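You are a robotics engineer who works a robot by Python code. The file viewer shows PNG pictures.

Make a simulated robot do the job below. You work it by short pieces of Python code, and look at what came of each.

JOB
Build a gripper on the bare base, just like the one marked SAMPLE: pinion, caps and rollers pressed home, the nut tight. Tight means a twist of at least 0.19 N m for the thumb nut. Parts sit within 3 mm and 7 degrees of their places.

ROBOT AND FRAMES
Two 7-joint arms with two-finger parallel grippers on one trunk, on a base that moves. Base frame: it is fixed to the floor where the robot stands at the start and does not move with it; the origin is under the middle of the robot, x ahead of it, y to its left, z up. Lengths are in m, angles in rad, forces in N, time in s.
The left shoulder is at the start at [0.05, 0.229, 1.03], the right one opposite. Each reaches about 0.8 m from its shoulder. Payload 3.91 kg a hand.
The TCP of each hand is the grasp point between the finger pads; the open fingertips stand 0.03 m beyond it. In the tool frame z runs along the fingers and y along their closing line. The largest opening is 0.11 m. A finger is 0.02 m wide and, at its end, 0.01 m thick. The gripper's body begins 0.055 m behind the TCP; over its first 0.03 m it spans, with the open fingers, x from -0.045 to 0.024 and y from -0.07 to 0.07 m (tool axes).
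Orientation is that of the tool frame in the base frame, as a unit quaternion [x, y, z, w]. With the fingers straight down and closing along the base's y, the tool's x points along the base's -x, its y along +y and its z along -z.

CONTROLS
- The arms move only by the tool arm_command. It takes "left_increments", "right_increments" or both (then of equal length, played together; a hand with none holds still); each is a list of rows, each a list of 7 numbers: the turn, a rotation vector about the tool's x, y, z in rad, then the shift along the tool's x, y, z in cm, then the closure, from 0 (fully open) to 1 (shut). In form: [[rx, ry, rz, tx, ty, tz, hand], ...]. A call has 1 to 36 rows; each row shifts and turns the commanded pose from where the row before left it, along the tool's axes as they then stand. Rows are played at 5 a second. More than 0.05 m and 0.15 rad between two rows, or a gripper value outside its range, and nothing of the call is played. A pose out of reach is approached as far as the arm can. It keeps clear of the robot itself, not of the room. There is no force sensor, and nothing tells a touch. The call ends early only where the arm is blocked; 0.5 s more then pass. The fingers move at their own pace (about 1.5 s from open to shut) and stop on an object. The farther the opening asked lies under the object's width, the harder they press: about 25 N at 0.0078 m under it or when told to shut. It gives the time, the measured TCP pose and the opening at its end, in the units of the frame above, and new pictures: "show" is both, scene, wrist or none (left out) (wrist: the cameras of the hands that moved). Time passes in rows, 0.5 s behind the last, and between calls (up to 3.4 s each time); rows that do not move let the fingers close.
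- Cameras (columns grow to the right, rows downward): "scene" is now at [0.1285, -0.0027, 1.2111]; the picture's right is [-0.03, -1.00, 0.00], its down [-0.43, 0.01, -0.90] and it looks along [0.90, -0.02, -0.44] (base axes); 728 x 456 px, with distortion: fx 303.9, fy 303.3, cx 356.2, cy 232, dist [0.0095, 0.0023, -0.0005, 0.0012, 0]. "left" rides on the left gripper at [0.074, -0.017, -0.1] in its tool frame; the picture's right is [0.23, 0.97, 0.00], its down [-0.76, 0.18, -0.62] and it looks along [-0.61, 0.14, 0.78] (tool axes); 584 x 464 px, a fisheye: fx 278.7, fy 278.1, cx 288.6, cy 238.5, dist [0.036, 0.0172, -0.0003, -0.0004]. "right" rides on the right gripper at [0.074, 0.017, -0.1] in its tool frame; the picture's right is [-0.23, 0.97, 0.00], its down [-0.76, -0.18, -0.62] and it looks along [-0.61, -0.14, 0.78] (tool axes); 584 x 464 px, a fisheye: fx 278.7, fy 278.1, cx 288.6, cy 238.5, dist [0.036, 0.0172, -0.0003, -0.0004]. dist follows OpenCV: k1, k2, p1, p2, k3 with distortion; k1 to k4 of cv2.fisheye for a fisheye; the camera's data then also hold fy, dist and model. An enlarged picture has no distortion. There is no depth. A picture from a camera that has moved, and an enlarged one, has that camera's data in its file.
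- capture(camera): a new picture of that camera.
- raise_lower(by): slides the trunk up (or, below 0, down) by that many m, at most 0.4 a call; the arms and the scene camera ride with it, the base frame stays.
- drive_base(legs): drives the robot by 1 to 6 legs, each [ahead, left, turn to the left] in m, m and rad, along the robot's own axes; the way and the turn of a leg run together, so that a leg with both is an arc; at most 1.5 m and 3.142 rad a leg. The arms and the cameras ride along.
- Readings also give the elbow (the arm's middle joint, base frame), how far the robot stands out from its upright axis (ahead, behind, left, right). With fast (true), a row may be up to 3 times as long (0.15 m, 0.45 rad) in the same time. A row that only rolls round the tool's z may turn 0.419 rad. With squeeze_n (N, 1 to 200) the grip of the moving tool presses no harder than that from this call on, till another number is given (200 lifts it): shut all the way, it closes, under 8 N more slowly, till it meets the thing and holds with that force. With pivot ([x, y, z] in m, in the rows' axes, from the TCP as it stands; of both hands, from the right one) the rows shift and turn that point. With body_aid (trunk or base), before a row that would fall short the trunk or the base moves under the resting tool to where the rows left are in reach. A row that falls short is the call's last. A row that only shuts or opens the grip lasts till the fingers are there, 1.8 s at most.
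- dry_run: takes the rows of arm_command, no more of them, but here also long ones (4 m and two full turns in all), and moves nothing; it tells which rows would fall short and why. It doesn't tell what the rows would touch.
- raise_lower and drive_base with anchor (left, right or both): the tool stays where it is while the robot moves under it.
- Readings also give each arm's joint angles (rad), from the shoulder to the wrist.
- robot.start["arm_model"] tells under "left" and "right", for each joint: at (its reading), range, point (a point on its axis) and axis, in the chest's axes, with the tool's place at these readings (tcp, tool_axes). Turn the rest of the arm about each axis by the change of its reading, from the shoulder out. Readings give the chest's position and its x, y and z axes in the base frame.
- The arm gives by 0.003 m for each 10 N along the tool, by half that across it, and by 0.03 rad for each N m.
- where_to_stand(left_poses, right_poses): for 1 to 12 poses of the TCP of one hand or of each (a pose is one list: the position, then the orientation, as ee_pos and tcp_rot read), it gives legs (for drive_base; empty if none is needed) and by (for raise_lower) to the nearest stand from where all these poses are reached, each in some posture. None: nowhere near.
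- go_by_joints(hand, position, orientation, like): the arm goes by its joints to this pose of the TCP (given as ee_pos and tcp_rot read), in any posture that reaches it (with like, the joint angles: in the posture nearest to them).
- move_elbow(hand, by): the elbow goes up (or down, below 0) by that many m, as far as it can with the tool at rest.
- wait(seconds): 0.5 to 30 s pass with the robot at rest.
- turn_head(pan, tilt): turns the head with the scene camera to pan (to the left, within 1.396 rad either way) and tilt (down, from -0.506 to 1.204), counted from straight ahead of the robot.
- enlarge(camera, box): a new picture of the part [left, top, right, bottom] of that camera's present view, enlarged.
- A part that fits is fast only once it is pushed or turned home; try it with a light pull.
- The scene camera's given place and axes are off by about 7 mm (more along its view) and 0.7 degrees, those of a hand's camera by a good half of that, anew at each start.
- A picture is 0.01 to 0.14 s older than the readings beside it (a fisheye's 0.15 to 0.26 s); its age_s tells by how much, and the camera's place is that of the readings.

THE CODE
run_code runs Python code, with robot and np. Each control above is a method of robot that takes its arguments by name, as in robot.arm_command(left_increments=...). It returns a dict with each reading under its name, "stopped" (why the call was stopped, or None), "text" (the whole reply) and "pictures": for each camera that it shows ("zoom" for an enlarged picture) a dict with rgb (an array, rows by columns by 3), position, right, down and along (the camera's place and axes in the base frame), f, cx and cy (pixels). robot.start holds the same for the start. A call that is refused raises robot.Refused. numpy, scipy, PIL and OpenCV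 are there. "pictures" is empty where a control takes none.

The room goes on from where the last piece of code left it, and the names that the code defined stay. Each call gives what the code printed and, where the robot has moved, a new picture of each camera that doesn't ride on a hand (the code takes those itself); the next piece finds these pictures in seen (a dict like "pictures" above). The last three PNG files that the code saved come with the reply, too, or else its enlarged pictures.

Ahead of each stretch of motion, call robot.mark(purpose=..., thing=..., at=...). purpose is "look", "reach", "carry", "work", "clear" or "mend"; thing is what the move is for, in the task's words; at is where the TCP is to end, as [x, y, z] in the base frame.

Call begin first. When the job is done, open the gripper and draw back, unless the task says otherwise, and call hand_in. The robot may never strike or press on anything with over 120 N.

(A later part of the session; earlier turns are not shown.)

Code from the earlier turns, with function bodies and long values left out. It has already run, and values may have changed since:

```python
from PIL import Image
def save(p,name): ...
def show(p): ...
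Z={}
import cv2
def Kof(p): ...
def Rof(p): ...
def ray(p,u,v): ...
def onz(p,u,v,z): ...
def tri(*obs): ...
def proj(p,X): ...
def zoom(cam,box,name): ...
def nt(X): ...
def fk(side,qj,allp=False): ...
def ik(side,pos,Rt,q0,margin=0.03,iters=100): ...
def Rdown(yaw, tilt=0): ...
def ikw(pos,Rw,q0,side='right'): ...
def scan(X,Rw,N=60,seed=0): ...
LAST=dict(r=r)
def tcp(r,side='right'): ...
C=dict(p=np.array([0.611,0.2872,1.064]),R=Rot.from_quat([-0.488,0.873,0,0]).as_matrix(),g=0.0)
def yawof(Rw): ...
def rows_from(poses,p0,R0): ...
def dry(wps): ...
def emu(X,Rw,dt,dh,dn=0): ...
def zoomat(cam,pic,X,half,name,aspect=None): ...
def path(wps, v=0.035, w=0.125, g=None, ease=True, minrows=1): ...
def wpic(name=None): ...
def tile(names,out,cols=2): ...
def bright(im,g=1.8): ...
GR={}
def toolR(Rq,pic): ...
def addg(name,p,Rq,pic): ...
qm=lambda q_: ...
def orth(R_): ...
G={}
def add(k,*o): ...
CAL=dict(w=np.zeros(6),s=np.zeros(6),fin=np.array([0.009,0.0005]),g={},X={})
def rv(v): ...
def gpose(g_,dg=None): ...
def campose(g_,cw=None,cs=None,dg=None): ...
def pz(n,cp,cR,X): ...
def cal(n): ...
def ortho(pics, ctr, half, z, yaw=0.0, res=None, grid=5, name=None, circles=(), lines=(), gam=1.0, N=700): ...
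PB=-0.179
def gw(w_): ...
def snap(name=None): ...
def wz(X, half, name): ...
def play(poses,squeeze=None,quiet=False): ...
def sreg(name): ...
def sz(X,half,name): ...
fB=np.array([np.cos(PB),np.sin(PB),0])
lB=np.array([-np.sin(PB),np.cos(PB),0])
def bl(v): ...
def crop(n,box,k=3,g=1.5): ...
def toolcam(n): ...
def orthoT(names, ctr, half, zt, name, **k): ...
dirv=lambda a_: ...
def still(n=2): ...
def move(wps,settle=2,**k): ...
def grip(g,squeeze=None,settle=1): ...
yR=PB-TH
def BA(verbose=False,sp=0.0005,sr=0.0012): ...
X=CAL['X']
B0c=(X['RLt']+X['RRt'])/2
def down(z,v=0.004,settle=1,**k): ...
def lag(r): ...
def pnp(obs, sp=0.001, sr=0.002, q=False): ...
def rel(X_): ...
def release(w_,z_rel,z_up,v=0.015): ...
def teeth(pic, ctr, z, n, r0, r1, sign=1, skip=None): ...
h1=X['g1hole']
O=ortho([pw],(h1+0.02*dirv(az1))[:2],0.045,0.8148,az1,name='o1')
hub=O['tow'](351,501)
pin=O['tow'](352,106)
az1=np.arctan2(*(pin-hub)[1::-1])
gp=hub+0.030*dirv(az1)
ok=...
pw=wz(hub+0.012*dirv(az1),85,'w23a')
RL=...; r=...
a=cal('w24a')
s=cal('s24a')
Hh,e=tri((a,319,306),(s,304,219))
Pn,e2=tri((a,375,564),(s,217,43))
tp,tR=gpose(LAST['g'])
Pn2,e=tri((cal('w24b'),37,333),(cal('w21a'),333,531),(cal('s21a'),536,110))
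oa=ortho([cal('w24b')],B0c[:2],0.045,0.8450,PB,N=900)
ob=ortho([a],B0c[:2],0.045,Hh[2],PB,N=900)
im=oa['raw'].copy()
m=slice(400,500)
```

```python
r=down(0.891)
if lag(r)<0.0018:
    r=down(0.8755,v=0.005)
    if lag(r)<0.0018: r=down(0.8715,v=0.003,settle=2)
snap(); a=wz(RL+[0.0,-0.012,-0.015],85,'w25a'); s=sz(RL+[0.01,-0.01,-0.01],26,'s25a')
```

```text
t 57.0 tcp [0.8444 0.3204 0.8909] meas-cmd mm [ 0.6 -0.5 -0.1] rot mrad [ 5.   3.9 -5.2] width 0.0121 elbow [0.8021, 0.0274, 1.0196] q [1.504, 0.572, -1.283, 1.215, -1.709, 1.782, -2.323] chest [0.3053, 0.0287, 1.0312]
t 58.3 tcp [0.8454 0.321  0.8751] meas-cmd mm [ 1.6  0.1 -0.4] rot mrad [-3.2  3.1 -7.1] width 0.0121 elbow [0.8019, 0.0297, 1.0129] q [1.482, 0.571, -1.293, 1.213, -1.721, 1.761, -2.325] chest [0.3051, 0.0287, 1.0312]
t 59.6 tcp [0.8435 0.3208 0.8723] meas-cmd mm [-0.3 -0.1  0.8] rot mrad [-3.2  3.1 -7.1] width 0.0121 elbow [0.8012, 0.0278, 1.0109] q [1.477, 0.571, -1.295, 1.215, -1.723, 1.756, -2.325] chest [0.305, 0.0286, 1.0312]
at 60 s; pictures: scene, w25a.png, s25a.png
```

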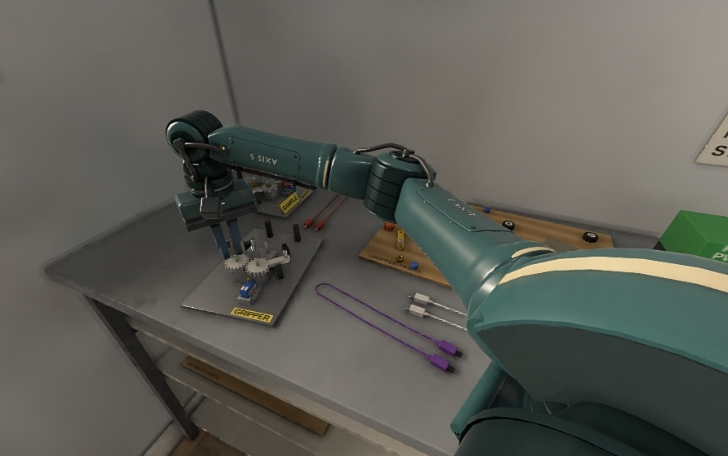

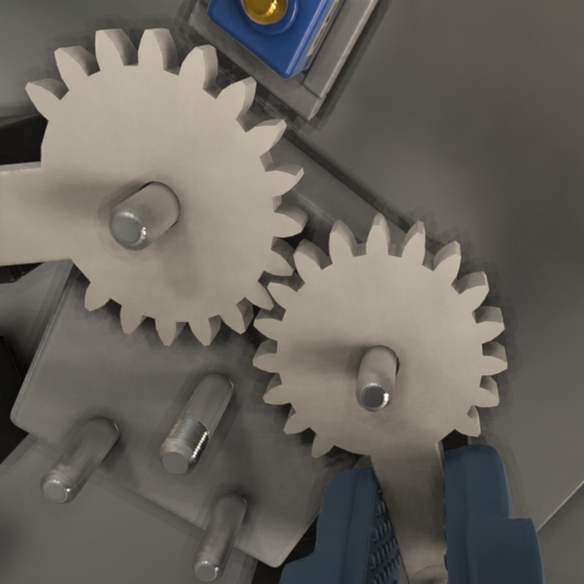

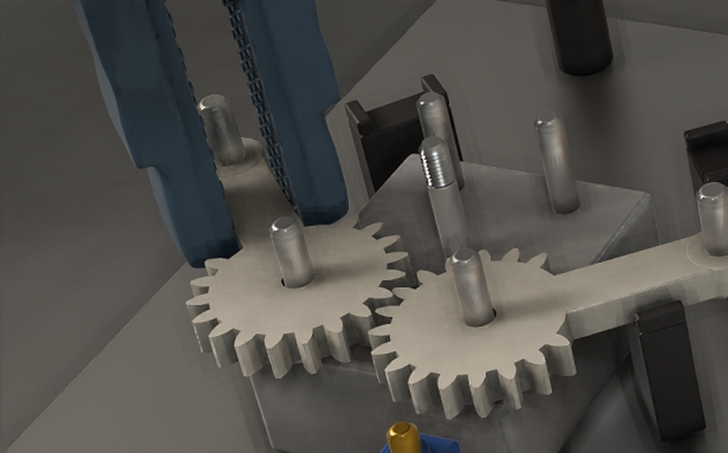

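```python
robot.mark(purpose='clear',thing='gear arm',at=[C['p'][0],C['p'][1],0.905])
r=release(0.024,0.8722,0.905)
snap(); a=wz(RL+[0.012,-0.005,-0.015],90,'w26a'); s=sz(RL+[0.01,-0.01,-0.01],26,'s26a')
O=ortho([cal('w2link')],X['pinion'][:2],0.02,0.8195,0.0,name='o1',circles=[(X['pinion'],0.012,'white')],N=500)
```

```text
t 62.6 tcp [0.8453 0.3212 0.9047] meas-cmd mm [ 1.5  0.3 -0.3] rot mrad [-3.2  3.1 -7.1] width 0.0238 elbow [0.8001, 0.0341, 1.0311] q [1.532, 0.562, -1.279, 1.201, -1.7, 1.812, -2.325] chest [0.3051, 0.0287, 1.0312]
at 63 s; pictures: scene, w26a.png, s26a.png, o1.png
```

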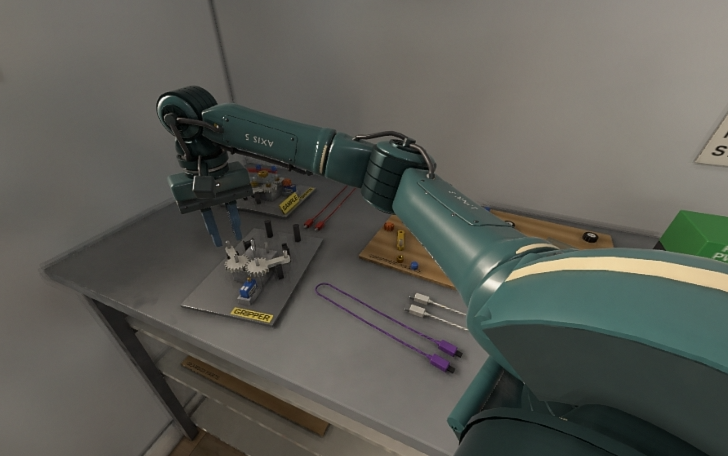

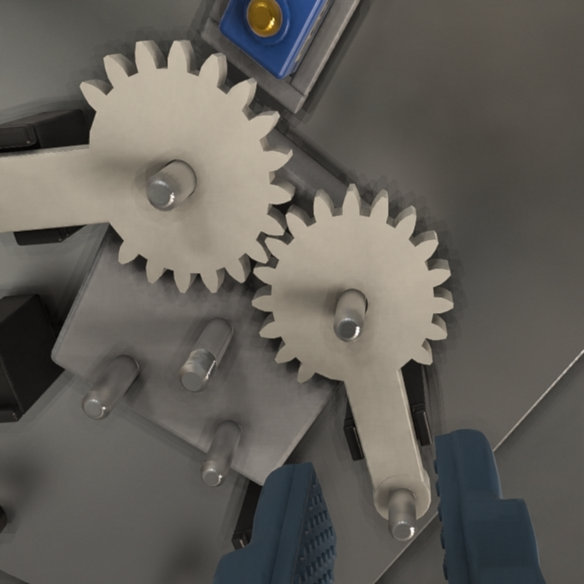

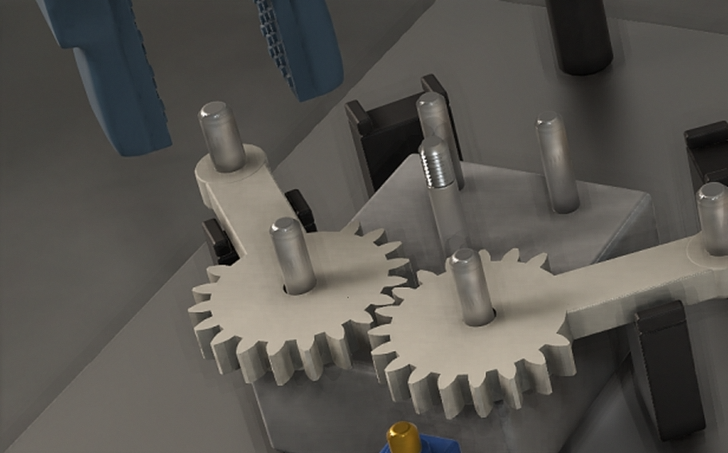

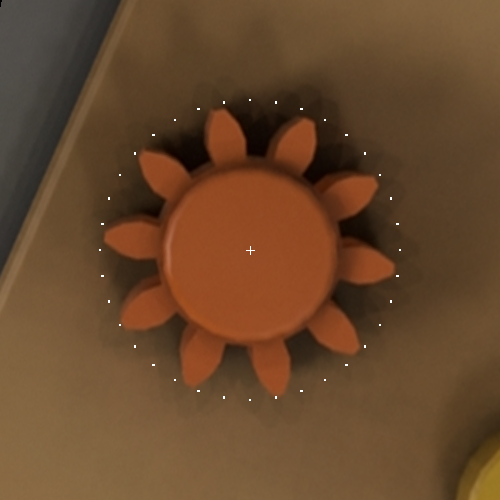

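```python
pnp([('w26a','RRt',161,194),('w26a','STt',192,380),('w26a','FRt',93,408),('w26a','FLt',212,477),('w26a','RLt',347,328),('w26a','shaft2',260,17)])
pnp([('s26a','RRt',462,255),('s26a','STt',432,143),('s26a','FLt',429,99),('s26a','FRt',547,119),('s26a','RLt',284,224),('s26a','shaft2',401,429)])
Pn,e=tri((cal('w26a'),403,531),(cal('s26a'),212,109)); print(rel(Pn),e,np.degrees(np.arctan2(*(Pn-X['RLt'])[1::-1])-PB)); X['pinRL']=Pn; X['pinRR']=Pn2
pc=X['pinion']; yp_=0.211
robot.mark(purpose='reach',thing='pinion',at=[pc[0],pc[1],0.8415])
r=move([([0.88,0.27,0.915],Rdown(0.6)),([pc[0]-0.01,pc[1]+0.025,0.895],Rdown(yp_)),([pc[0],pc[1],0.866],Rdown(yp_))],g=gw(0.038),w=0.145)
snap(); pw=wz(pc,55,'w27a')
O=ortho([pw],pc[:2],0.02,0.8195,yp_,name='o1',circles=[(pc,0.0118,'white')],N=500)
```

```text
pnp w26 [-1.5  0.1 -0.5  0.6  0.4 -1. ] res [-1.4 -0.3 -0.6 -0.3  1.1  0.3 -0.6 -0.6  0.3  0.4  1.4  0.1]
pnp S_w26 [-0.2 -0.3  0.1 -0.4  0.2  0.1] res [ 1.1  0.1  0.9  1.6  0.4 -0.1  0.3 -1.6 -1.7  0.  -0.9 -0. ]
[ 33.1  58.8 859.6] [0.05, 0.05] 49.314339117493425
t 65.3 tcp [1.0027 0.0261 0.8656] meas-cmd mm [ 0.1 -1.1 -0.4] rot mrad [ 4.2 -1.6 -2.7] width 0.0375 elbow [0.8026, -0.1927, 1.0179] q [1.363, 1.3, -1.216, 1.339, -1.658, 1.703, -2.454] chest [0.3051, 0.0287, 1.0312]
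at 65 s; pictures: scene, w27a.png, o1.png
```

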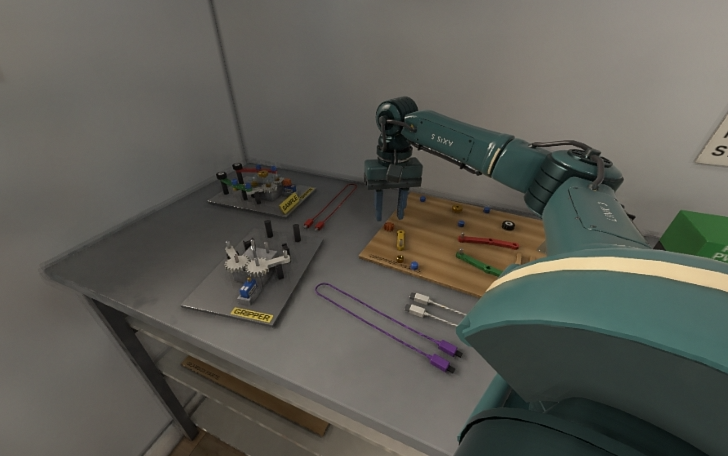

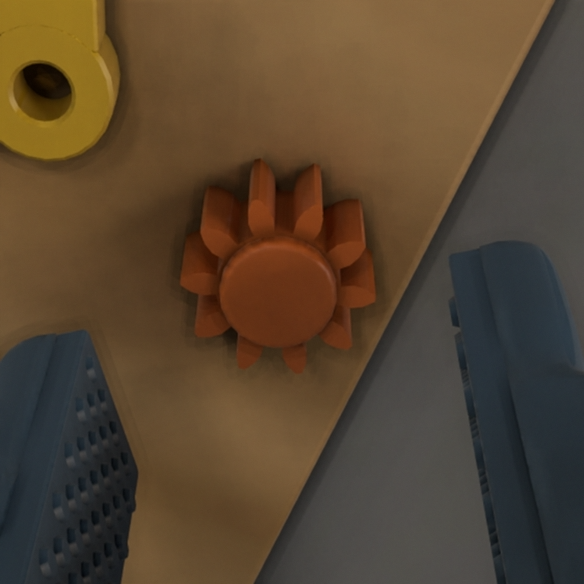

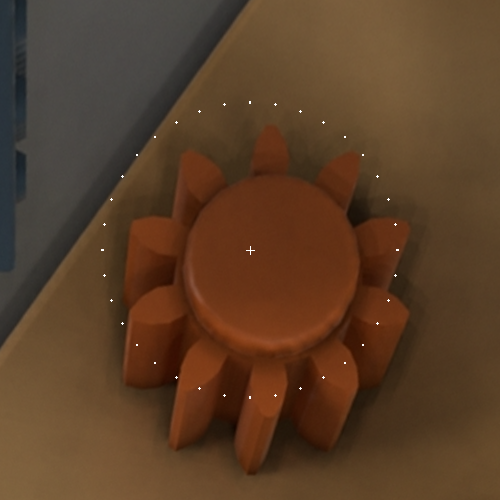

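```python
def aim(Xw):
    # command that brings the TCP over Xw, as seen from the last hand picture
    tp,_=gpose(LAST['g']); return (C['p']+(np.array(Xw)-tp))[:2]
def pick(Xw,yaw,z,wmin,wmax,g=None,tilt=0.0,squeeze=None,v=0.012):
    xy=aim(Xw); zm=min(C['p'][2]-0.004,z+0.02); Rw=Rdown(yaw,tilt)
    r=move([([xy[0],xy[1],zm],Rw),([xy[0],xy[1],z],Rw)],v=v,settle=1,g=g)
    if lag(r)>0.003: print('BLOCKED on the way down'); return False
    r=grip(1.0,squeeze=squeeze); ok=wmin<r['right_gripper_width']<wmax
    if not ok: print('WIDTH unexpected')
    return ok
pc2=O['tow'](269.5,270)
ok=pick(pc2,yp_-0.012,0.8415,0.020,0.025)
snap(); pw=wz(pc2,55,'w28a')
if ok:
    SHf=X['shaft2'].copy(); zc=0.8425+0.006+0.0345
    robot.mark(purpose='carry',thing='pinion',at=[SHf[0],SHf[1],0.871])
    p0=C['p'].copy()
    r=move([(np.r_[p0[:2],0.875],C['R']),([p0[0]-0.04,p0[1]+0.04,0.905],Rdown(0.12)),([SHf[0]+0.005,SHf[1]-0.04,0.908],Rdown(PB)),([SHf[0],SHf[1],0.898],Rdown(PB)),([SHf[0],SHf[1],zc],Rdown(PB))],w=0.145)
    snap(); a=wz(SHf+[0.005,0.0,0.008],70,'w29a'); s=sz(SHf+[0.012,0.0,0.008],26,'s29a'); b=wz([0.80,0.28,0.85],110,'w29b')
```

```text
t 66.5 tcp [1.0001 0.0265 0.8411] meas-cmd mm [-1.2  0.1 -0.4] rot mrad [2.  0.2 1.3] width 0.0375 elbow [0.8024, -0.1997, 1.0117] q [1.309, 1.312, -1.232, 1.36, -1.651, 1.637, -2.435] chest [0.3051, 0.0287, 1.0312]
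t 67.5 tcp [1.0006 0.0263 0.8411] meas-cmd mm [-0.7 -0.1 -0.4] rot mrad [2.  0.2 1.3] width 0.0212 elbow [0.8024, -0.1997, 1.0117] q [1.309, 1.312, -1.232, 1.358, -1.651, 1.637, -2.438] chest [0.3051, 0.0287, 1.0312]
t 70.7 tcp [0.7828 0.269  0.8823] meas-cmd mm [-0.2  1.1 -0.7] rot mrad [ 2.  -0.2 -7.2] width 0.0212 elbow [0.8152, -0.0261, 1.0132] q [1.449, 0.745, -1.278, 1.648, -1.646, 1.787, -1.203] chest [0.3033, 0.027, 1.0327]
at 71 s; pictures: scene, w29a.png, s29a.png, w29b.png
```

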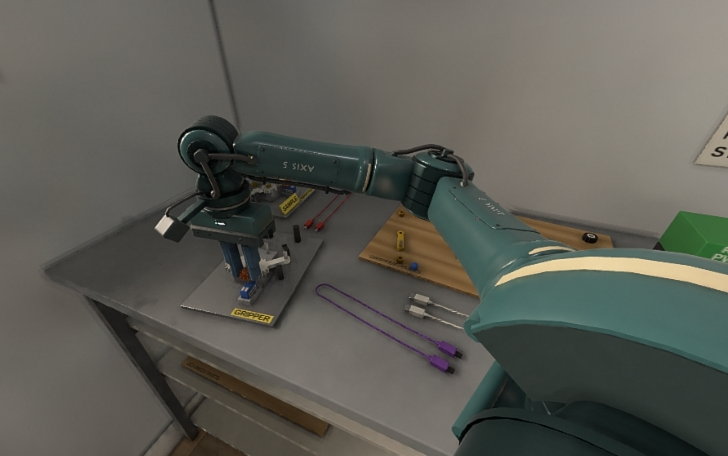

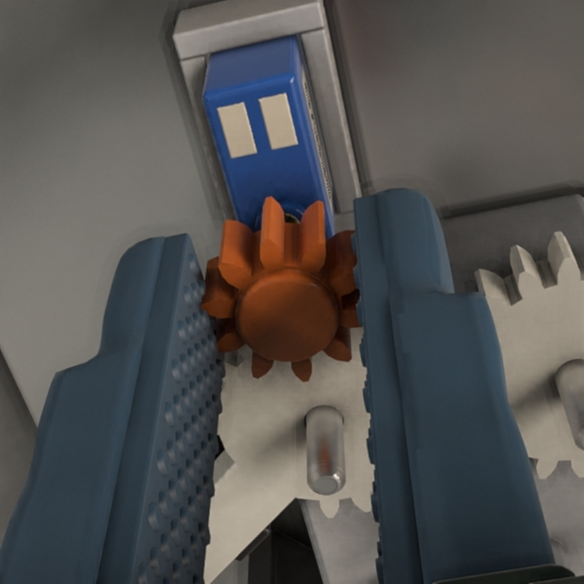

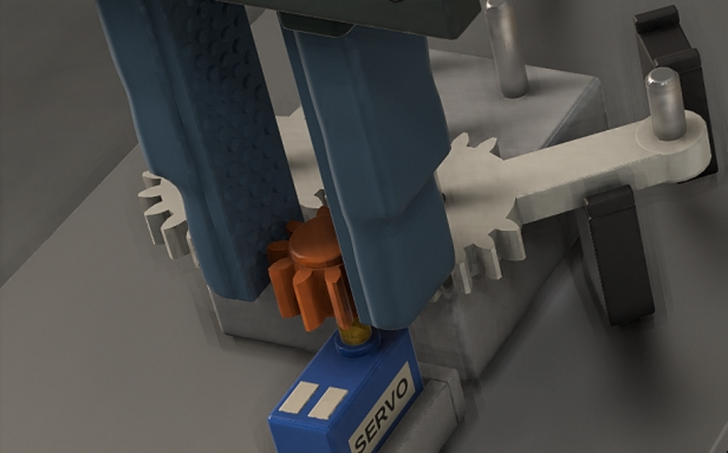

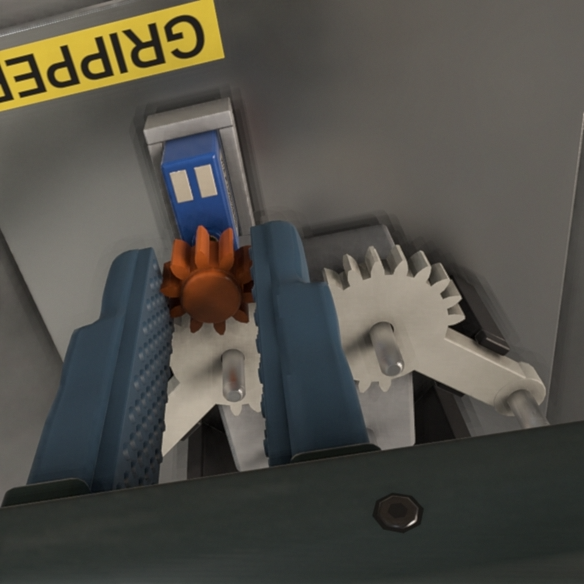

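```python
X['padL'],e1=tri((cal('w15a'),325,476),(cal('s15a'),299,347)); X['padR'],e2=tri((cal('w15a'),368,467),(cal('s15a'),320,351)); print(rel(X['padL']),rel(X['padR']),e1,e2)
pnp([('w29a','RRt',328,484),('w29a','padR',237,130),('w29a','padL',277,122),('w29b','RRt',234,396),('w29b','RLt',394,369),('w29b','pk_rr',143,129),('w29b','pk_rl',235,110)])
pnp([('s29a','padL',299,398),('s29a','padR',328,403),('s29a','pinRR',660,75),('s29a','FRt',496,2)])
a=cal('w29a'); s=cal('s29a')
T,e=tri((a,267,231),(s,305,276)); print('rear tip',bl(T-SHf),e); tp,tR=gpose(LAST['g']); print(tp,tR.T@(T-tp))
O=ortho([a],SHf[:2],0.018,T[2],PB,name='o1',circles=[(SHf,0.0118,'white')],N=600,gam=1.4)
tile([crop('s29a',[250,190,450,390])],'t1.png',cols=1)
```

```text
[-47.2 -17.2 835.7] [-47.2 -23.4 835.7] [0.09, 0.09] [0.06, 0.06]
pnp w29 [-0.2 -0.7 -0.5 -2.   0.2  2.6] res [ 0.3  0.2 -0.4  0.2  1.1 -1.3  1.2 -0.6  1.2 -0.6  0.2  2.  -4.6  0.7]
pnp S_w29 [ 0.3  0.  -0.1  0.4  0.9 -0.8] res [-0.6 -0.8 -0.3 -0.2  0.4  0.4  0.6  0.6]
rear tip [-10.841    0.1693  17.9934] [1.64, 1.64]
[0.7826 0.2683 0.8818] [ 0.0104 -0.0003  0.0213]
at 71 s; pictures: o1.png, t1.png
```

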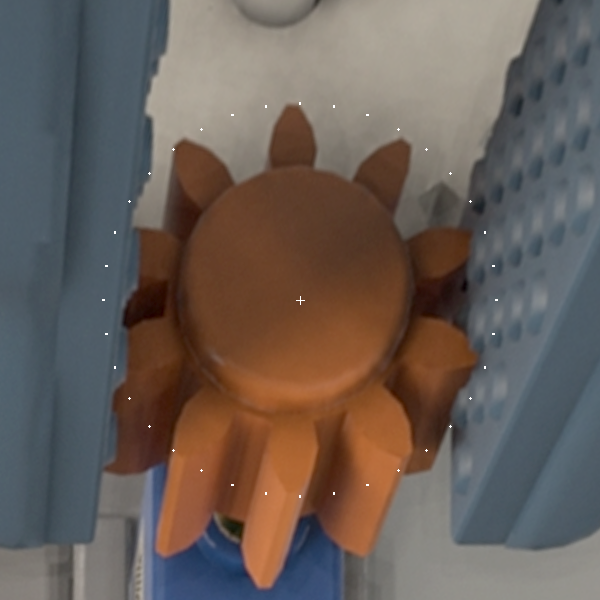

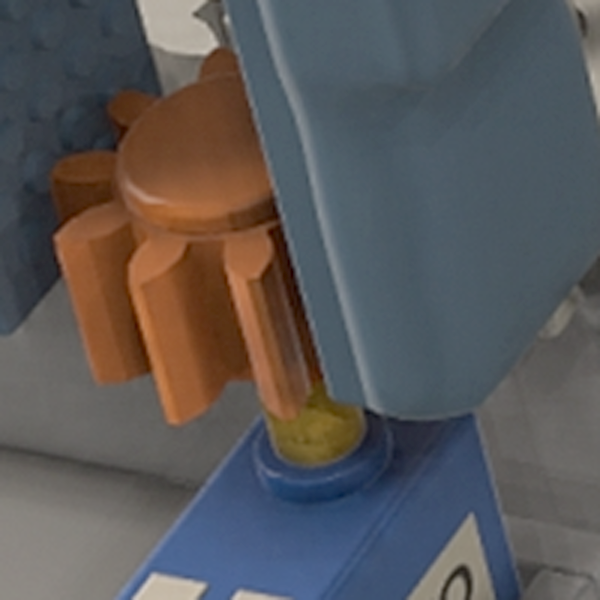

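```python
T,e=tri((a,267,231),(s,295.3,284)); print('rear tip',bl(T-SHf),e)
Tb,e=tri((a,270,196),(s,308.5,331.5)); print('rear tip bottom',bl(Tb-SHf),e)
Tl,e=tri((a,319,268),(s,268.5,270)); print('left rear tip',bl(Tl-SHf),e)
O=ortho([a],SHf[:2],0.018,T[2],PB,name='o1',circles=[(SHf,0.0118,'white')],N=600,gam=1.4)
print(bl(onz(a,305,381,T[2])-SHf),bl(onz(a,267,231,T[2])-SHf))
```

```text
rear tip [-12.0556   0.6447  18.1612] [0.57, 0.57]
rear tip bottom [-11.4968   0.7001   6.1135] [0.04, 0.04]
left rear tip [-8.1862  6.9059 19.2423] [1.53, 1.53]
[11.5864  0.441  18.1612] [-12.6616   0.8804  18.1612]
at 71 s; pictures: o1.png
```

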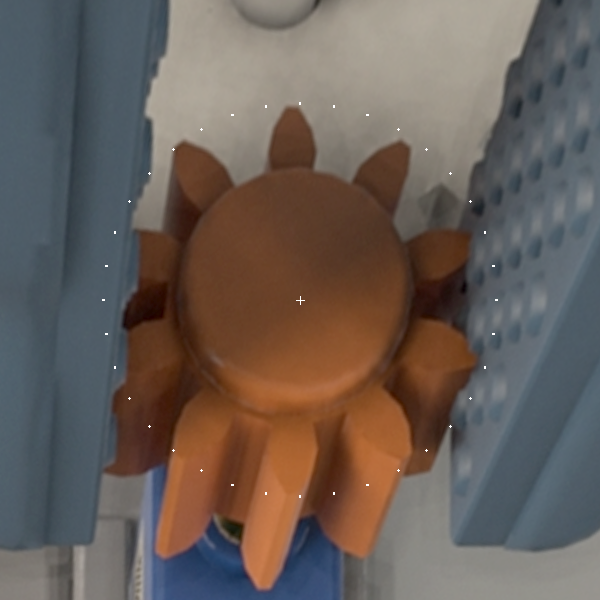

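```python
p1=C['p']-0.0005*lB-0.0001*fB; p1[2]=0.881
r=move([(p1,Rdown(PB-0.018))],v=0.002,ease=False,settle=1)
snap(); a=wz(SHf+[0.005,0.0,0.008],70,'w30a'); s=sz(SHf+[0.012,0.0,0.008],26,'s30a')
r=down(0.877,v=0.002)
snap(); a=wz(SHf+[0.005,0.0,0.008],70,'w31a'); s=sz(SHf+[0.012,0.0,0.008],26,'s31a')
```

```text
t 71.4 tcp [0.7827 0.2683 0.8817] meas-cmd mm [-0.1  0.9  0.7] rot mrad [ 1.8 -2.2 -3.3] width 0.0212 elbow [0.8181, -0.0243, 1.0099] q [1.447, 0.749, -1.278, 1.651, -1.648, 1.785, -1.187] chest [0.3033, 0.027, 1.0327]
t 72.4 tcp [0.7833 0.2678 0.8772] meas-cmd mm [0.5 0.4 0.2] rot mrad [ 1.8 -2.2 -3.3] width 0.0212 elbow [0.8178, -0.0253, 1.0065] q [1.438, 0.75, -1.279, 1.653, -1.653, 1.777, -1.19] chest [0.3033, 0.027, 1.0327]
at 72 s; pictures: scene, s30a.png, w31a.png, s31a.png
```

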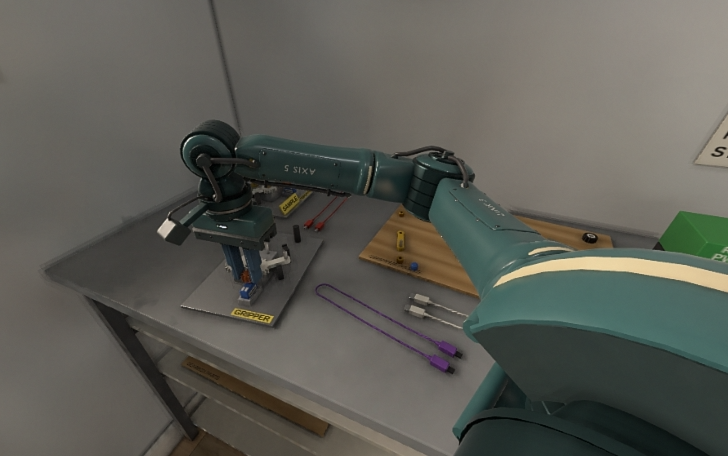

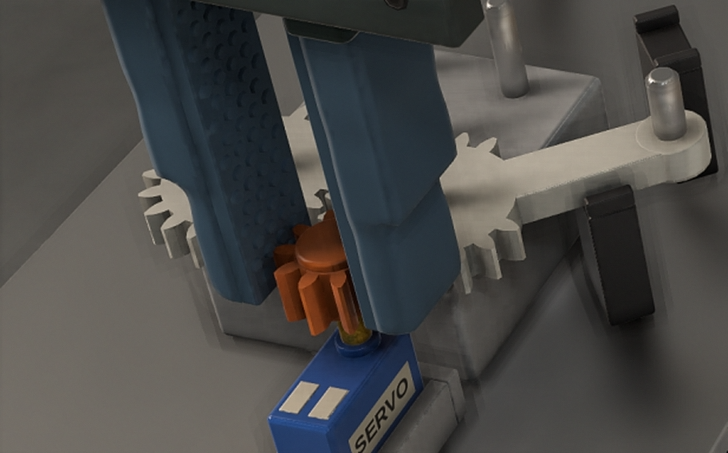

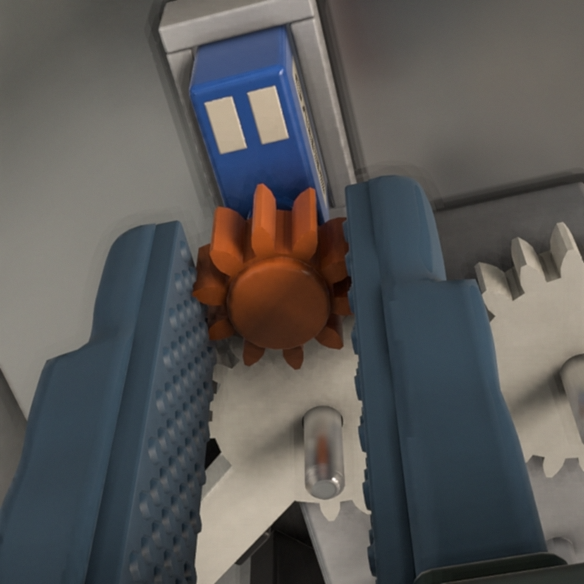

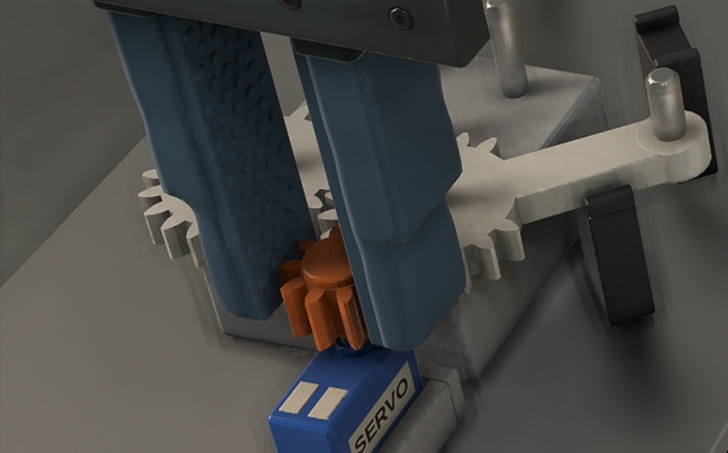

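```python
robot.mark(purpose='work',thing='pinion (press home)',at=[C['p'][0],C['p'][1],0.871])
r=down(0.872,v=0.0025)
r=down(0.868,v=0.002)
snap(); a=wz(SHf+[0.005,0.0,0.008],70,'w32a'); s=sz(SHf+[0.012,0.0,0.008],26,'s32a')
```

```text
t 73.3 tcp [0.7843 0.2668 0.8731] meas-cmd mm [ 1.5 -0.6  1.1] rot mrad [ 1.8 -2.2 -3.3] width 0.0212 elbow [0.8169, -0.0262, 1.0051] q [1.431, 0.752, -1.283, 1.655, -1.66, 1.768, -1.19] chest [0.3032, 0.0269, 1.0327]
t 74.2 tcp [0.7825 0.2679 0.8717] meas-cmd mm [-0.3  0.5  3.7] rot mrad [ 3.8 -2.4 -3.3] width 0.0212 elbow [0.8165, -0.026, 1.0053] q [1.428, 0.752, -1.285, 1.655, -1.662, 1.765, -1.19] chest [0.3029, 0.0267, 1.0328]
at 74 s; pictures: scene, w32a.png, s32a.png
```

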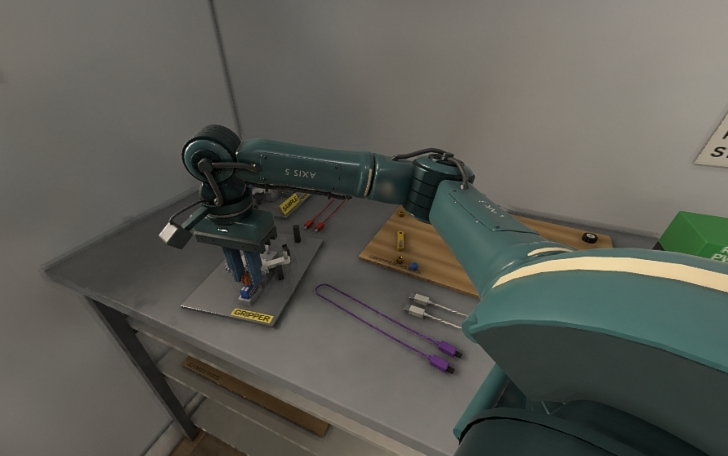

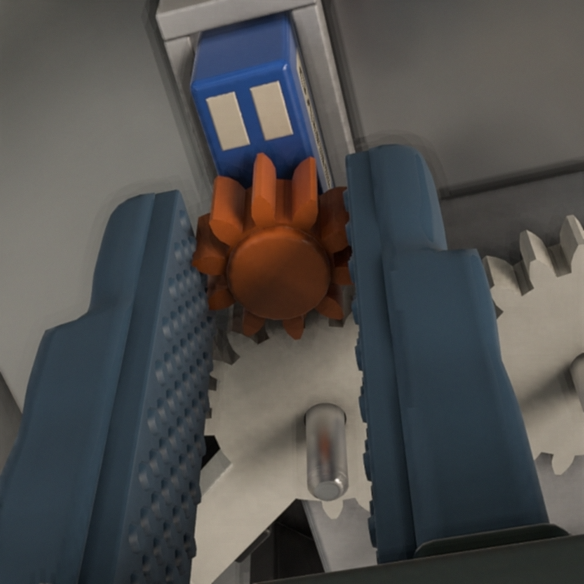

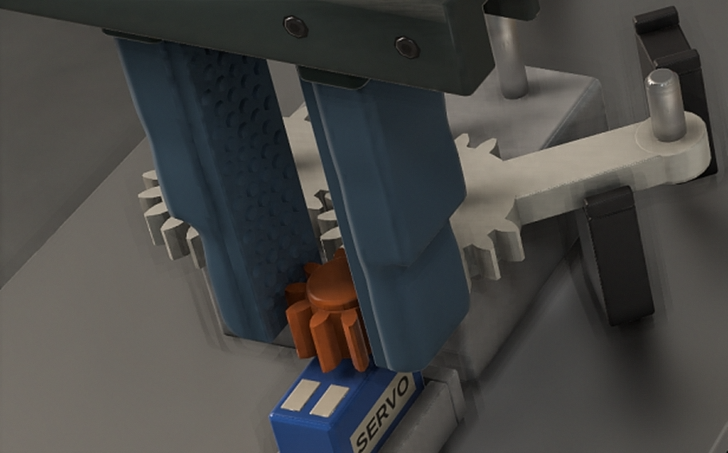

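```python
r=down(0.862,v=0.002,settle=2)
snap(); a=wz(SHf+[0.005,0.0,0.008],70,'w33a'); s=sz(SHf+[0.012,0.0,0.008],26,'s33a')
tile([crop('s32a',[250,230,450,430]),crop('s33a',[250,230,450,430])],'t1.png',cols=2)
```

```text
t 75.5 tcp [0.7824 0.2677 0.8715] meas-cmd mm [-0.4  0.3  9.5] rot mrad [ 7.6 -4.8 -3.3] width 0.0212 elbow [0.8165, -0.0285, 1.0039] q [1.426, 0.756, -1.283, 1.658, -1.665, 1.759, -1.19] chest [0.3033, 0.0279, 1.0337]
at 76 s; pictures: scene, w33a.png, s33a.png, t1.png
```

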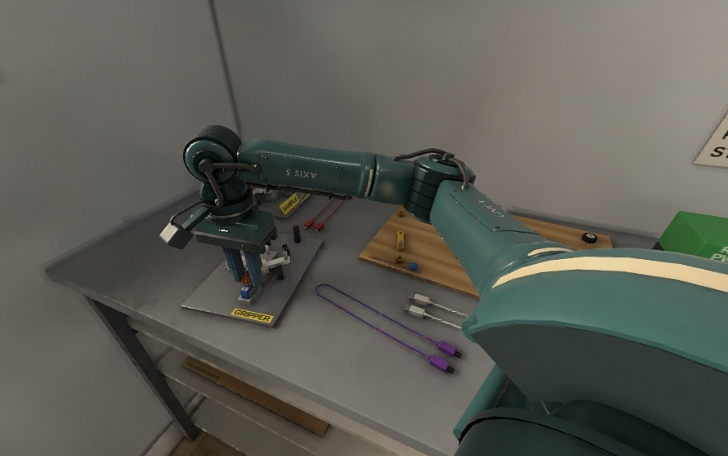

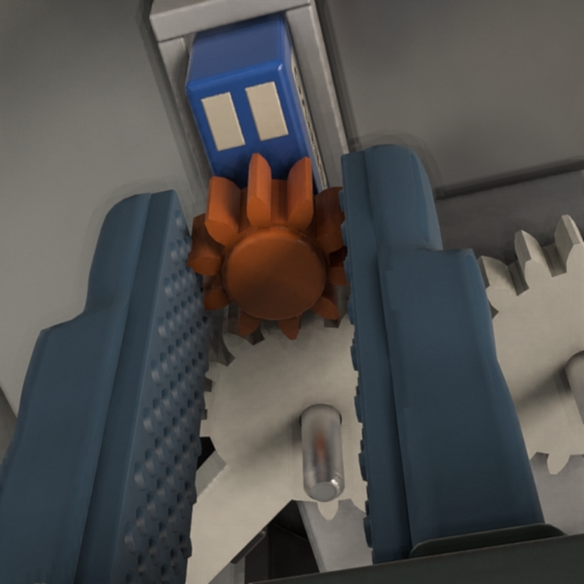

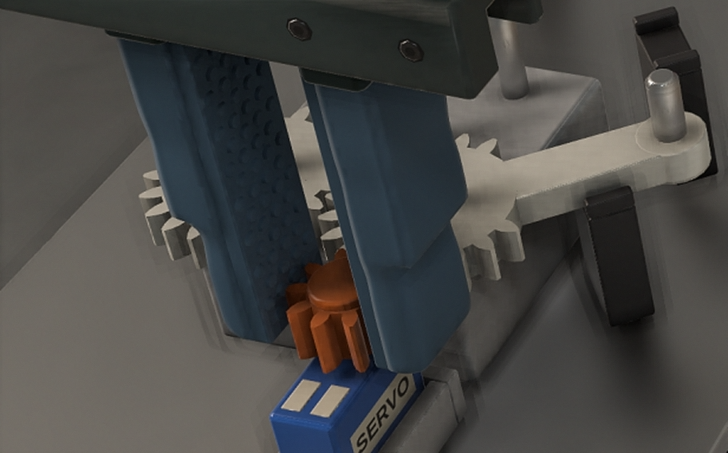

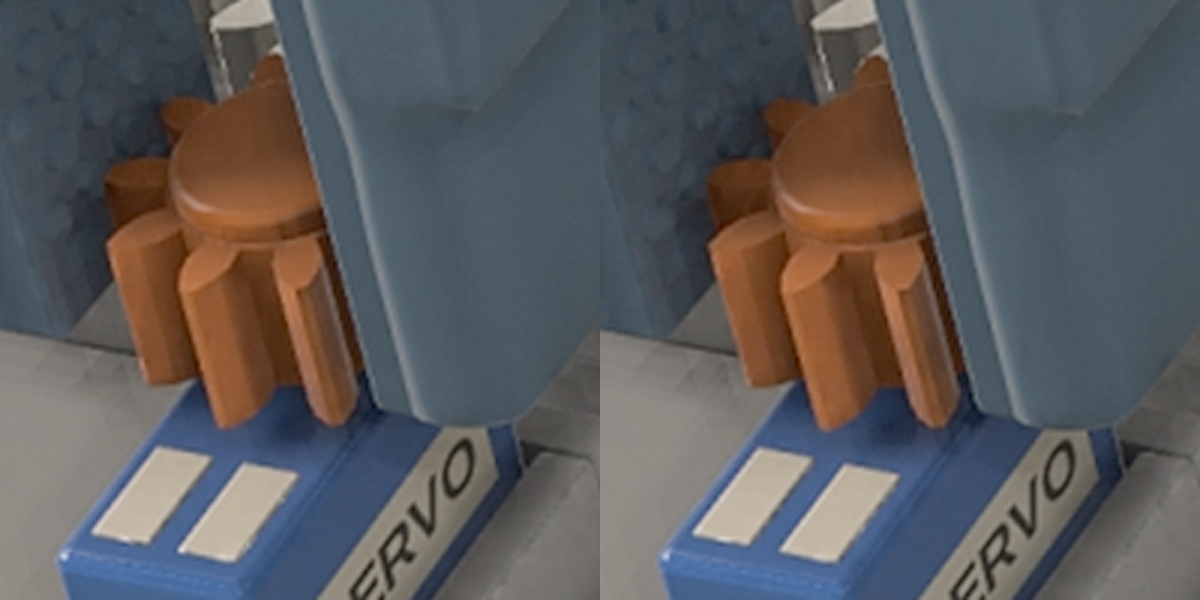

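```python
r=down(0.874,v=0.004,settle=2)
snap(); a=wz(SHf+[0.005,0.0,0.008],70,'w34a'); s=sz(SHf+[0.0,0.0,0.0],26,'s34a'); s=sz(SHf+[0.012,0.0,0.008],26,'s34b')
tile([crop('s33a',[250,230,450,450]),crop('s34b',[250,230,450,450])],'t1.png',cols=2)
```

```text
t 76.8 tcp [0.7844 0.2663 0.8745] meas-cmd mm [ 1.6 -1.1  0.5] rot mrad [ 4.  -0.4 -3.3] width 0.0212 elbow [0.8155, -0.0245, 1.0056] q [1.431, 0.754, -1.281, 1.656, -1.658, 1.77, -1.189] chest [0.3046, 0.0275, 1.0318]
at 77 s; pictures: scene, s34a.png, s34b.png, t1.png
```

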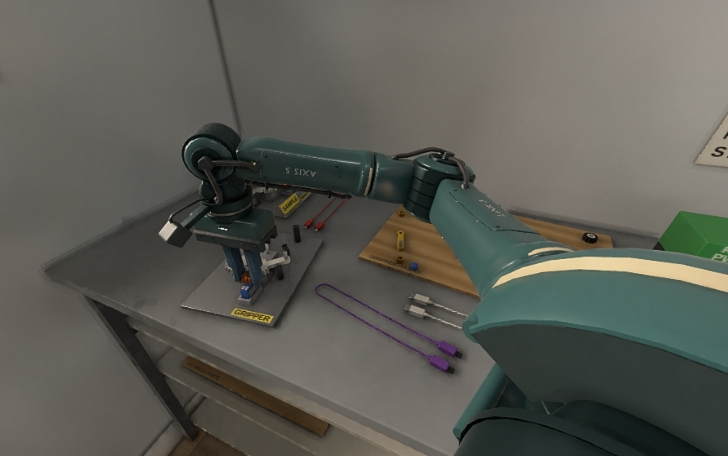

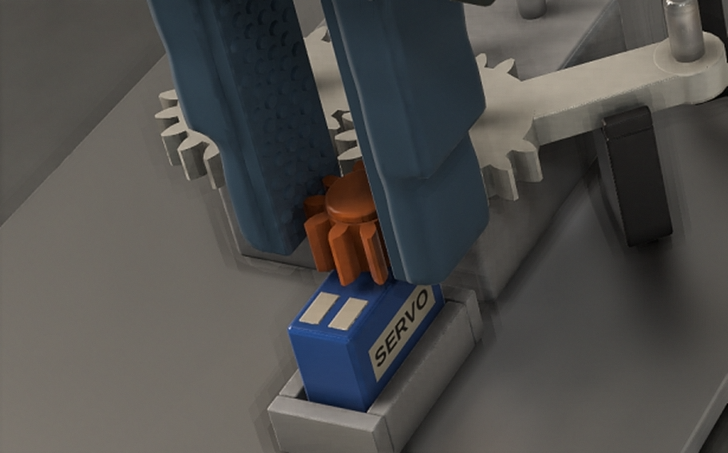

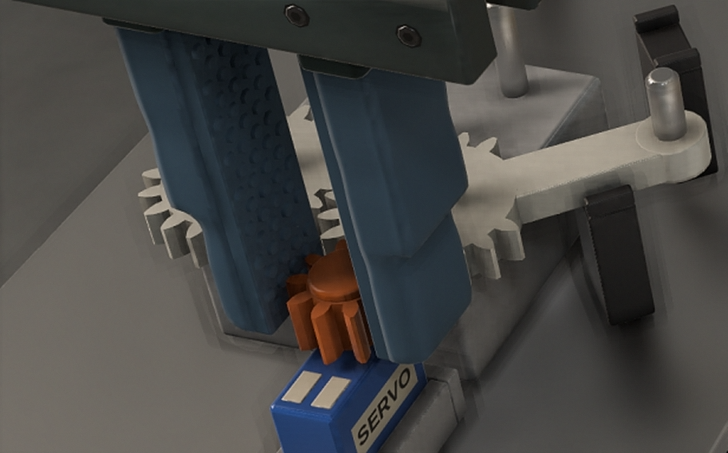

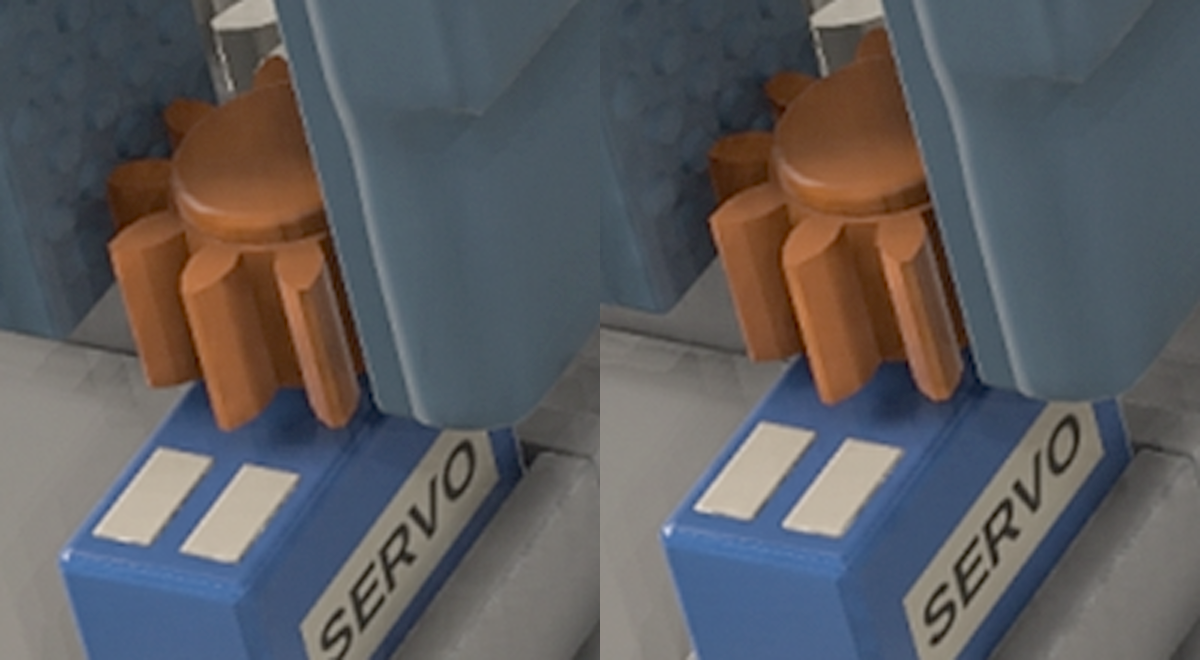

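```python
r=down(0.8700,v=0.003,settle=0)
robot.mark(purpose='clear',thing='pinion',at=[C['p'][0],C['p'][1],0.905])
hl=onz(cal('parts3'),545,337,0.815); pl_=onz(cal('parts3'),567,241,0.830); azl=np.arctan2(*(pl_-hl)[1::-1]); print(hl,pl_,azl)
gp=hl+0.019*dirv(azl)
r=release(0.031,0.8712,0.905)
snap(); a=wz(SHf+[0.015,0.0,0.0],70,'w35a'); s=sz(SHf+[0.015,0.0,0.0],26,'s35a')
tx=dry([([0.80,0.20,0.915],Rdown(-0.3)),([0.83,-0.15,0.91],Rdown(-0.5)),([gp[0],gp[1],0.885],Rdown(azl)),([gp[0],gp[1],0.838],Rdown(azl)),([gp[0],gp[1],0.89],Rdown(azl)),([0.84,-0.15,0.91],Rdown(-0.8)),([0.87,0.24,0.91],Rdown(-1.04))]); print(tx)
if 'every row' in tx:
    robot.mark(purpose='reach',thing='yellow link',at=[gp[0],gp[1],0.84])
    r=move([([0.80,0.20,0.915],Rdown(-0.3)),([0.83,-0.15,0.91],Rdown(-0.5)),([gp[0],gp[1]+0.02,0.885],Rdown(azl)),([gp[0],gp[1],0.872],Rdown(azl))],g=gw(0.028))
    snap(); pw=wz(hl+0.02*dirv(azl),75,'w36a')
    O=ortho([pw],(hl+0.025*dirv(azl))[:2],0.045,0.8152,azl,name='o1')
```

```text
t 77.5 tcp [0.7833 0.2671 0.8712] meas-cmd mm [ 0.5 -0.3  1.2] rot mrad [ 4.  -0.4 -3.3] width 0.0212 elbow [0.8155, -0.0245, 1.0056] q [1.428, 0.752, -1.283, 1.656, -1.662, 1.766, -1.19] chest [0.3044, 0.0274, 1.032]
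[ 0.763  -0.3132  0.815 ] [ 0.7995 -0.345   0.83  ] -0.7167583446092451
t 79.8 tcp [0.7838 0.2679 0.9049] meas-cmd mm [ 1.   0.5 -0.1] rot mrad [ 4.  -0.4 -3.3] width 0.0313 elbow [0.8167, -0.0218, 1.0288] q [1.522, 0.747, -1.304, 1.637, -1.593, 1.806, -1.189] chest [0.3042, 0.0262, 1.0332]
right hand would fall short: row 4 (row 4: joint 2, 6 at its end (1 is at the shoulder); short by 0.024 m and 0.0 rad; another posture of the arm reaches the last pose; with body_aid the robot looks for a place from which the rows are in reach)
at 80 s; pictures: scene, w35a.png, s35a.png
```

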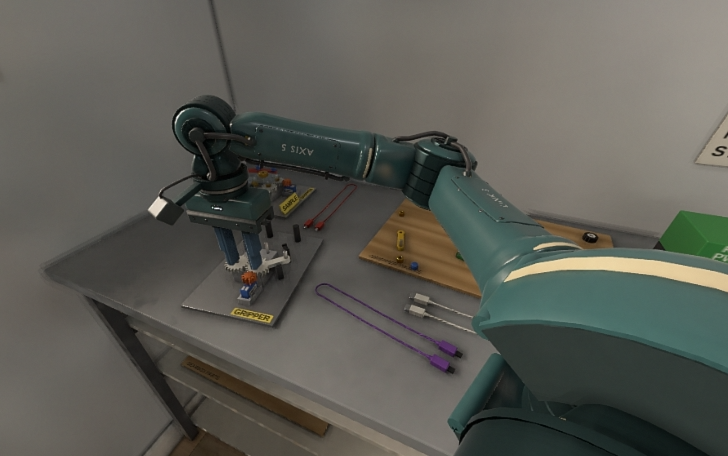

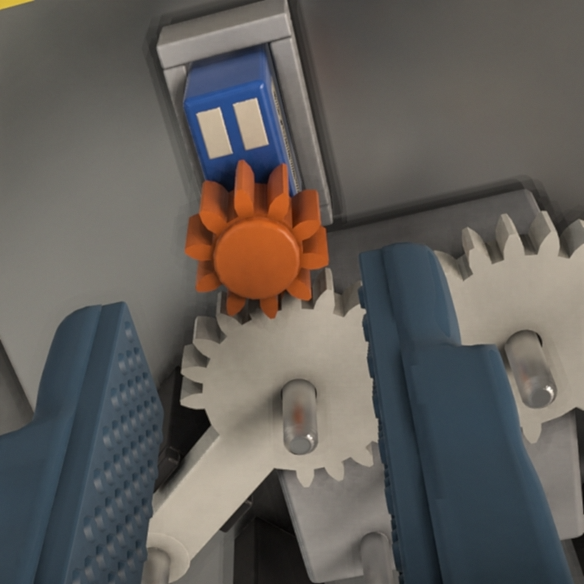

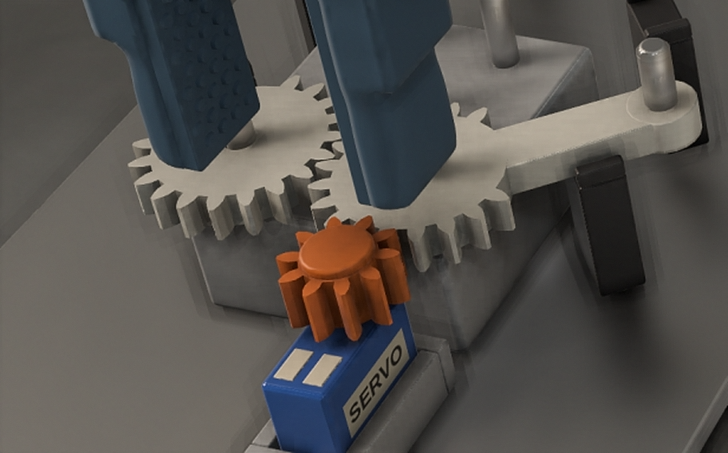

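```python
AX=np.array([0.306,0.0263,0])
for rr_,dz,dh,dt in [(0.019,0,0,0),(0.03,0,0,0),(0.019,0.04,0,0),(0.03,0.04,0,0),(0.019,0.08,0,0),(0.019,-0.04,0,0),(0.019,0,-0.06,0),(0.019,0,0,-0.03)]:
    g2=hl+rr_*dirv(azl)
    w=[([0.80,0.20,0.915],Rdown(-0.3)),([0.85,-0.15,0.90],Rdown(-0.5)),([g2[0],g2[1],0.87],Rdown(azl)),([g2[0],g2[1],0.836],Rdown(azl)),([g2[0],g2[1],0.87],Rdown(azl)),([0.85,-0.15,0.90],Rdown(-0.8)),([0.87,0.24,0.91],Rdown(-1.04))]
    print(rr_,dz,dh,dt,dry([emu(np.array(a_)-[0,0,dz],b_,dt,dh) for a_,b_ in w])[:130])
```

```text
0.019 0 0 0 right hand would fall short: row 4 (row 4: joint 2, 6 at its end (1 is at the shoulder); short by 0.024 m and 0.0 rad; another pos
0.03 0 0 0 right hand would fall short: row 4 (row 4: joint 2, 6 at its end (1 is at the shoulder); short by 0.008 m and 0.0 rad; another pos
0.019 0.04 0 0 every row is in reach
0.03 0.04 0 0 every row is in reach
0.019 0.08 0 0 every row is in reach
0.019 -0.04 0 0 every row is in reach
0.019 0 -0.06 0 every row is in reach
0.019 0 0 -0.03 every row is in reach
at 80 s; pictures: scene
```

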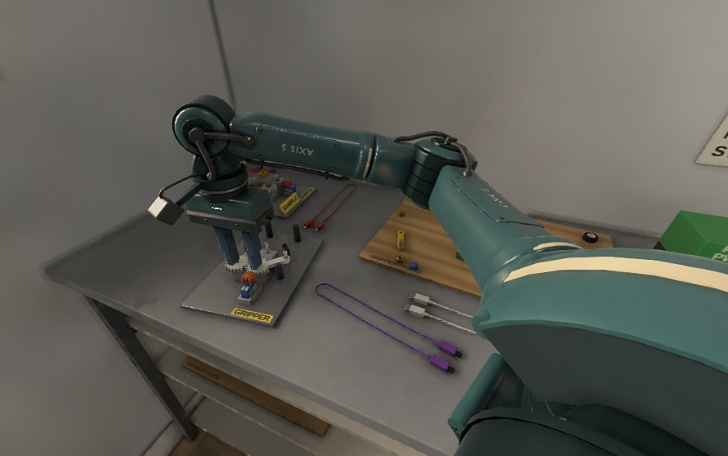

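```python
robot.mark(purpose='reach',thing='yellow link',at=[gp[0],gp[1],0.84])
before=tcp(LAST['r'])[0]
r=robot.raise_lower(by=0.05); LAST['r']=r; after=tcp(r)[0]; print(before,after,r['chest position'],r['stopped'])
C['p']=C['p']+np.array([0,0,0.05])
def sz(X_,half,name):
    sc=robot.capture(camera='scene')['pictures']['scene']; Z['_s']=sc; GR['_s']=('s',sc['position'],orth(Rof(sc))); G['_s']='_s'; CAL['g']['_s']=CAL['g']['S3']
    zoomat('scene',cal('_s'),X_,half,name); sreg(name); return cal(name)
tx=dry([([0.80,0.20,0.945],Rdown(-0.3)),([0.84,-0.15,0.91],Rdown(-0.5)),([gp[0],gp[1],0.885],Rdown(azl)),([gp[0],gp[1],0.838],Rdown(azl)),([gp[0],gp[1],0.89],Rdown(azl)),([0.84,-0.15,0.91],Rdown(-0.8)),([0.87,0.24,0.91],Rdown(-1.04))]); print(tx)
if 'every row' in tx:
    r=move([([0.80,0.20,0.945],Rdown(-0.3)),([0.84,-0.15,0.91],Rdown(-0.5)),([gp[0]+0.005,gp[1]+0.02,0.885],Rdown(azl)),([gp[0],gp[1],0.872],Rdown(azl))],g=gw(0.028))
    snap(); pw=wz(hl+0.02*dirv(azl),75,'w36a')
    O=ortho([pw],(hl+0.025*dirv(azl))[:2],0.045,0.8152,azl,name='o1')
```

```text
[0.7838 0.2679 0.9049] [0.7836 0.2663 0.9542] [0.3044, 0.027, 1.0805] None
right hand would fall short: row 3, 6 (row 3: joint 2 at its end (1 is at the shoulder); short by 0.018 m and 0.017 rad; another posture of the arm reaches the last pose; with body_aid the robot looks for a place from which the rows are in reach)
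at 81 s; pictures: scene
```

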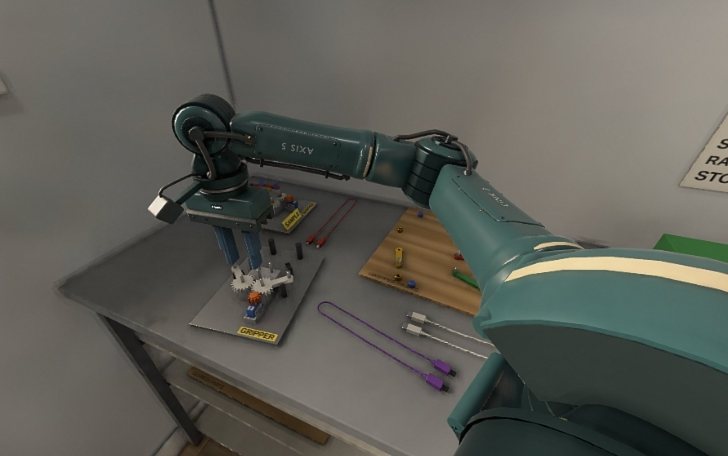

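```python
def dryp(wps,**k):
    ps=path(wps,**k); 
    if len(ps)>36: ps=[ps[int(round(i))] for i in np.linspace(0,len(ps)-1,36)]
    return len(ps),robot.dry_run(right_increments=rows_from(ps,C['p'],C['R']))['text'][:170]
for rr_ in [0.019,0.028]:
  g2=hl+rr_*dirv(azl)
  for mid,zh in [([0.84,-0.15,0.90],0.868),([0.90,-0.15,0.90],0.868),([0.90,-0.25,0.885],0.868),([0.88,-0.30,0.875],0.866)]:
    print(rr_,mid,dryp([([0.82,0.18,0.935],Rdown(-0.3)),(mid,Rdown(-0.6)),([g2[0],g2[1],zh],Rdown(azl)),([g2[0],g2[1],0.838],Rdown(azl)),([g2[0],g2[1],0.86],Rdown(azl)),(mid,Rdown(-0.8)),([0.87,0.1,0.91],Rdown(-1.0))]))
```

```text
0.019 [0.84, -0.15, 0.9] (33, 'every row is in reach')
0.019 [0.9, -0.15, 0.9] (35, 'every row is in reach')
0.019 [0.9, -0.25, 0.885] (36, 'every row is in reach')
0.019 [0.88, -0.3, 0.875] (36, 'every row is in reach')
0.028 [0.84, -0.15, 0.9] (34, 'every row is in reach')
0.028 [0.9, -0.15, 0.9] (35, 'every row is in reach')
0.028 [0.9, -0.25, 0.885] (36, 'every row is in reach')
0.028 [0.88, -0.3, 0.875] (36, 'every row is in reach')
at 81 s; pictures: scene
```

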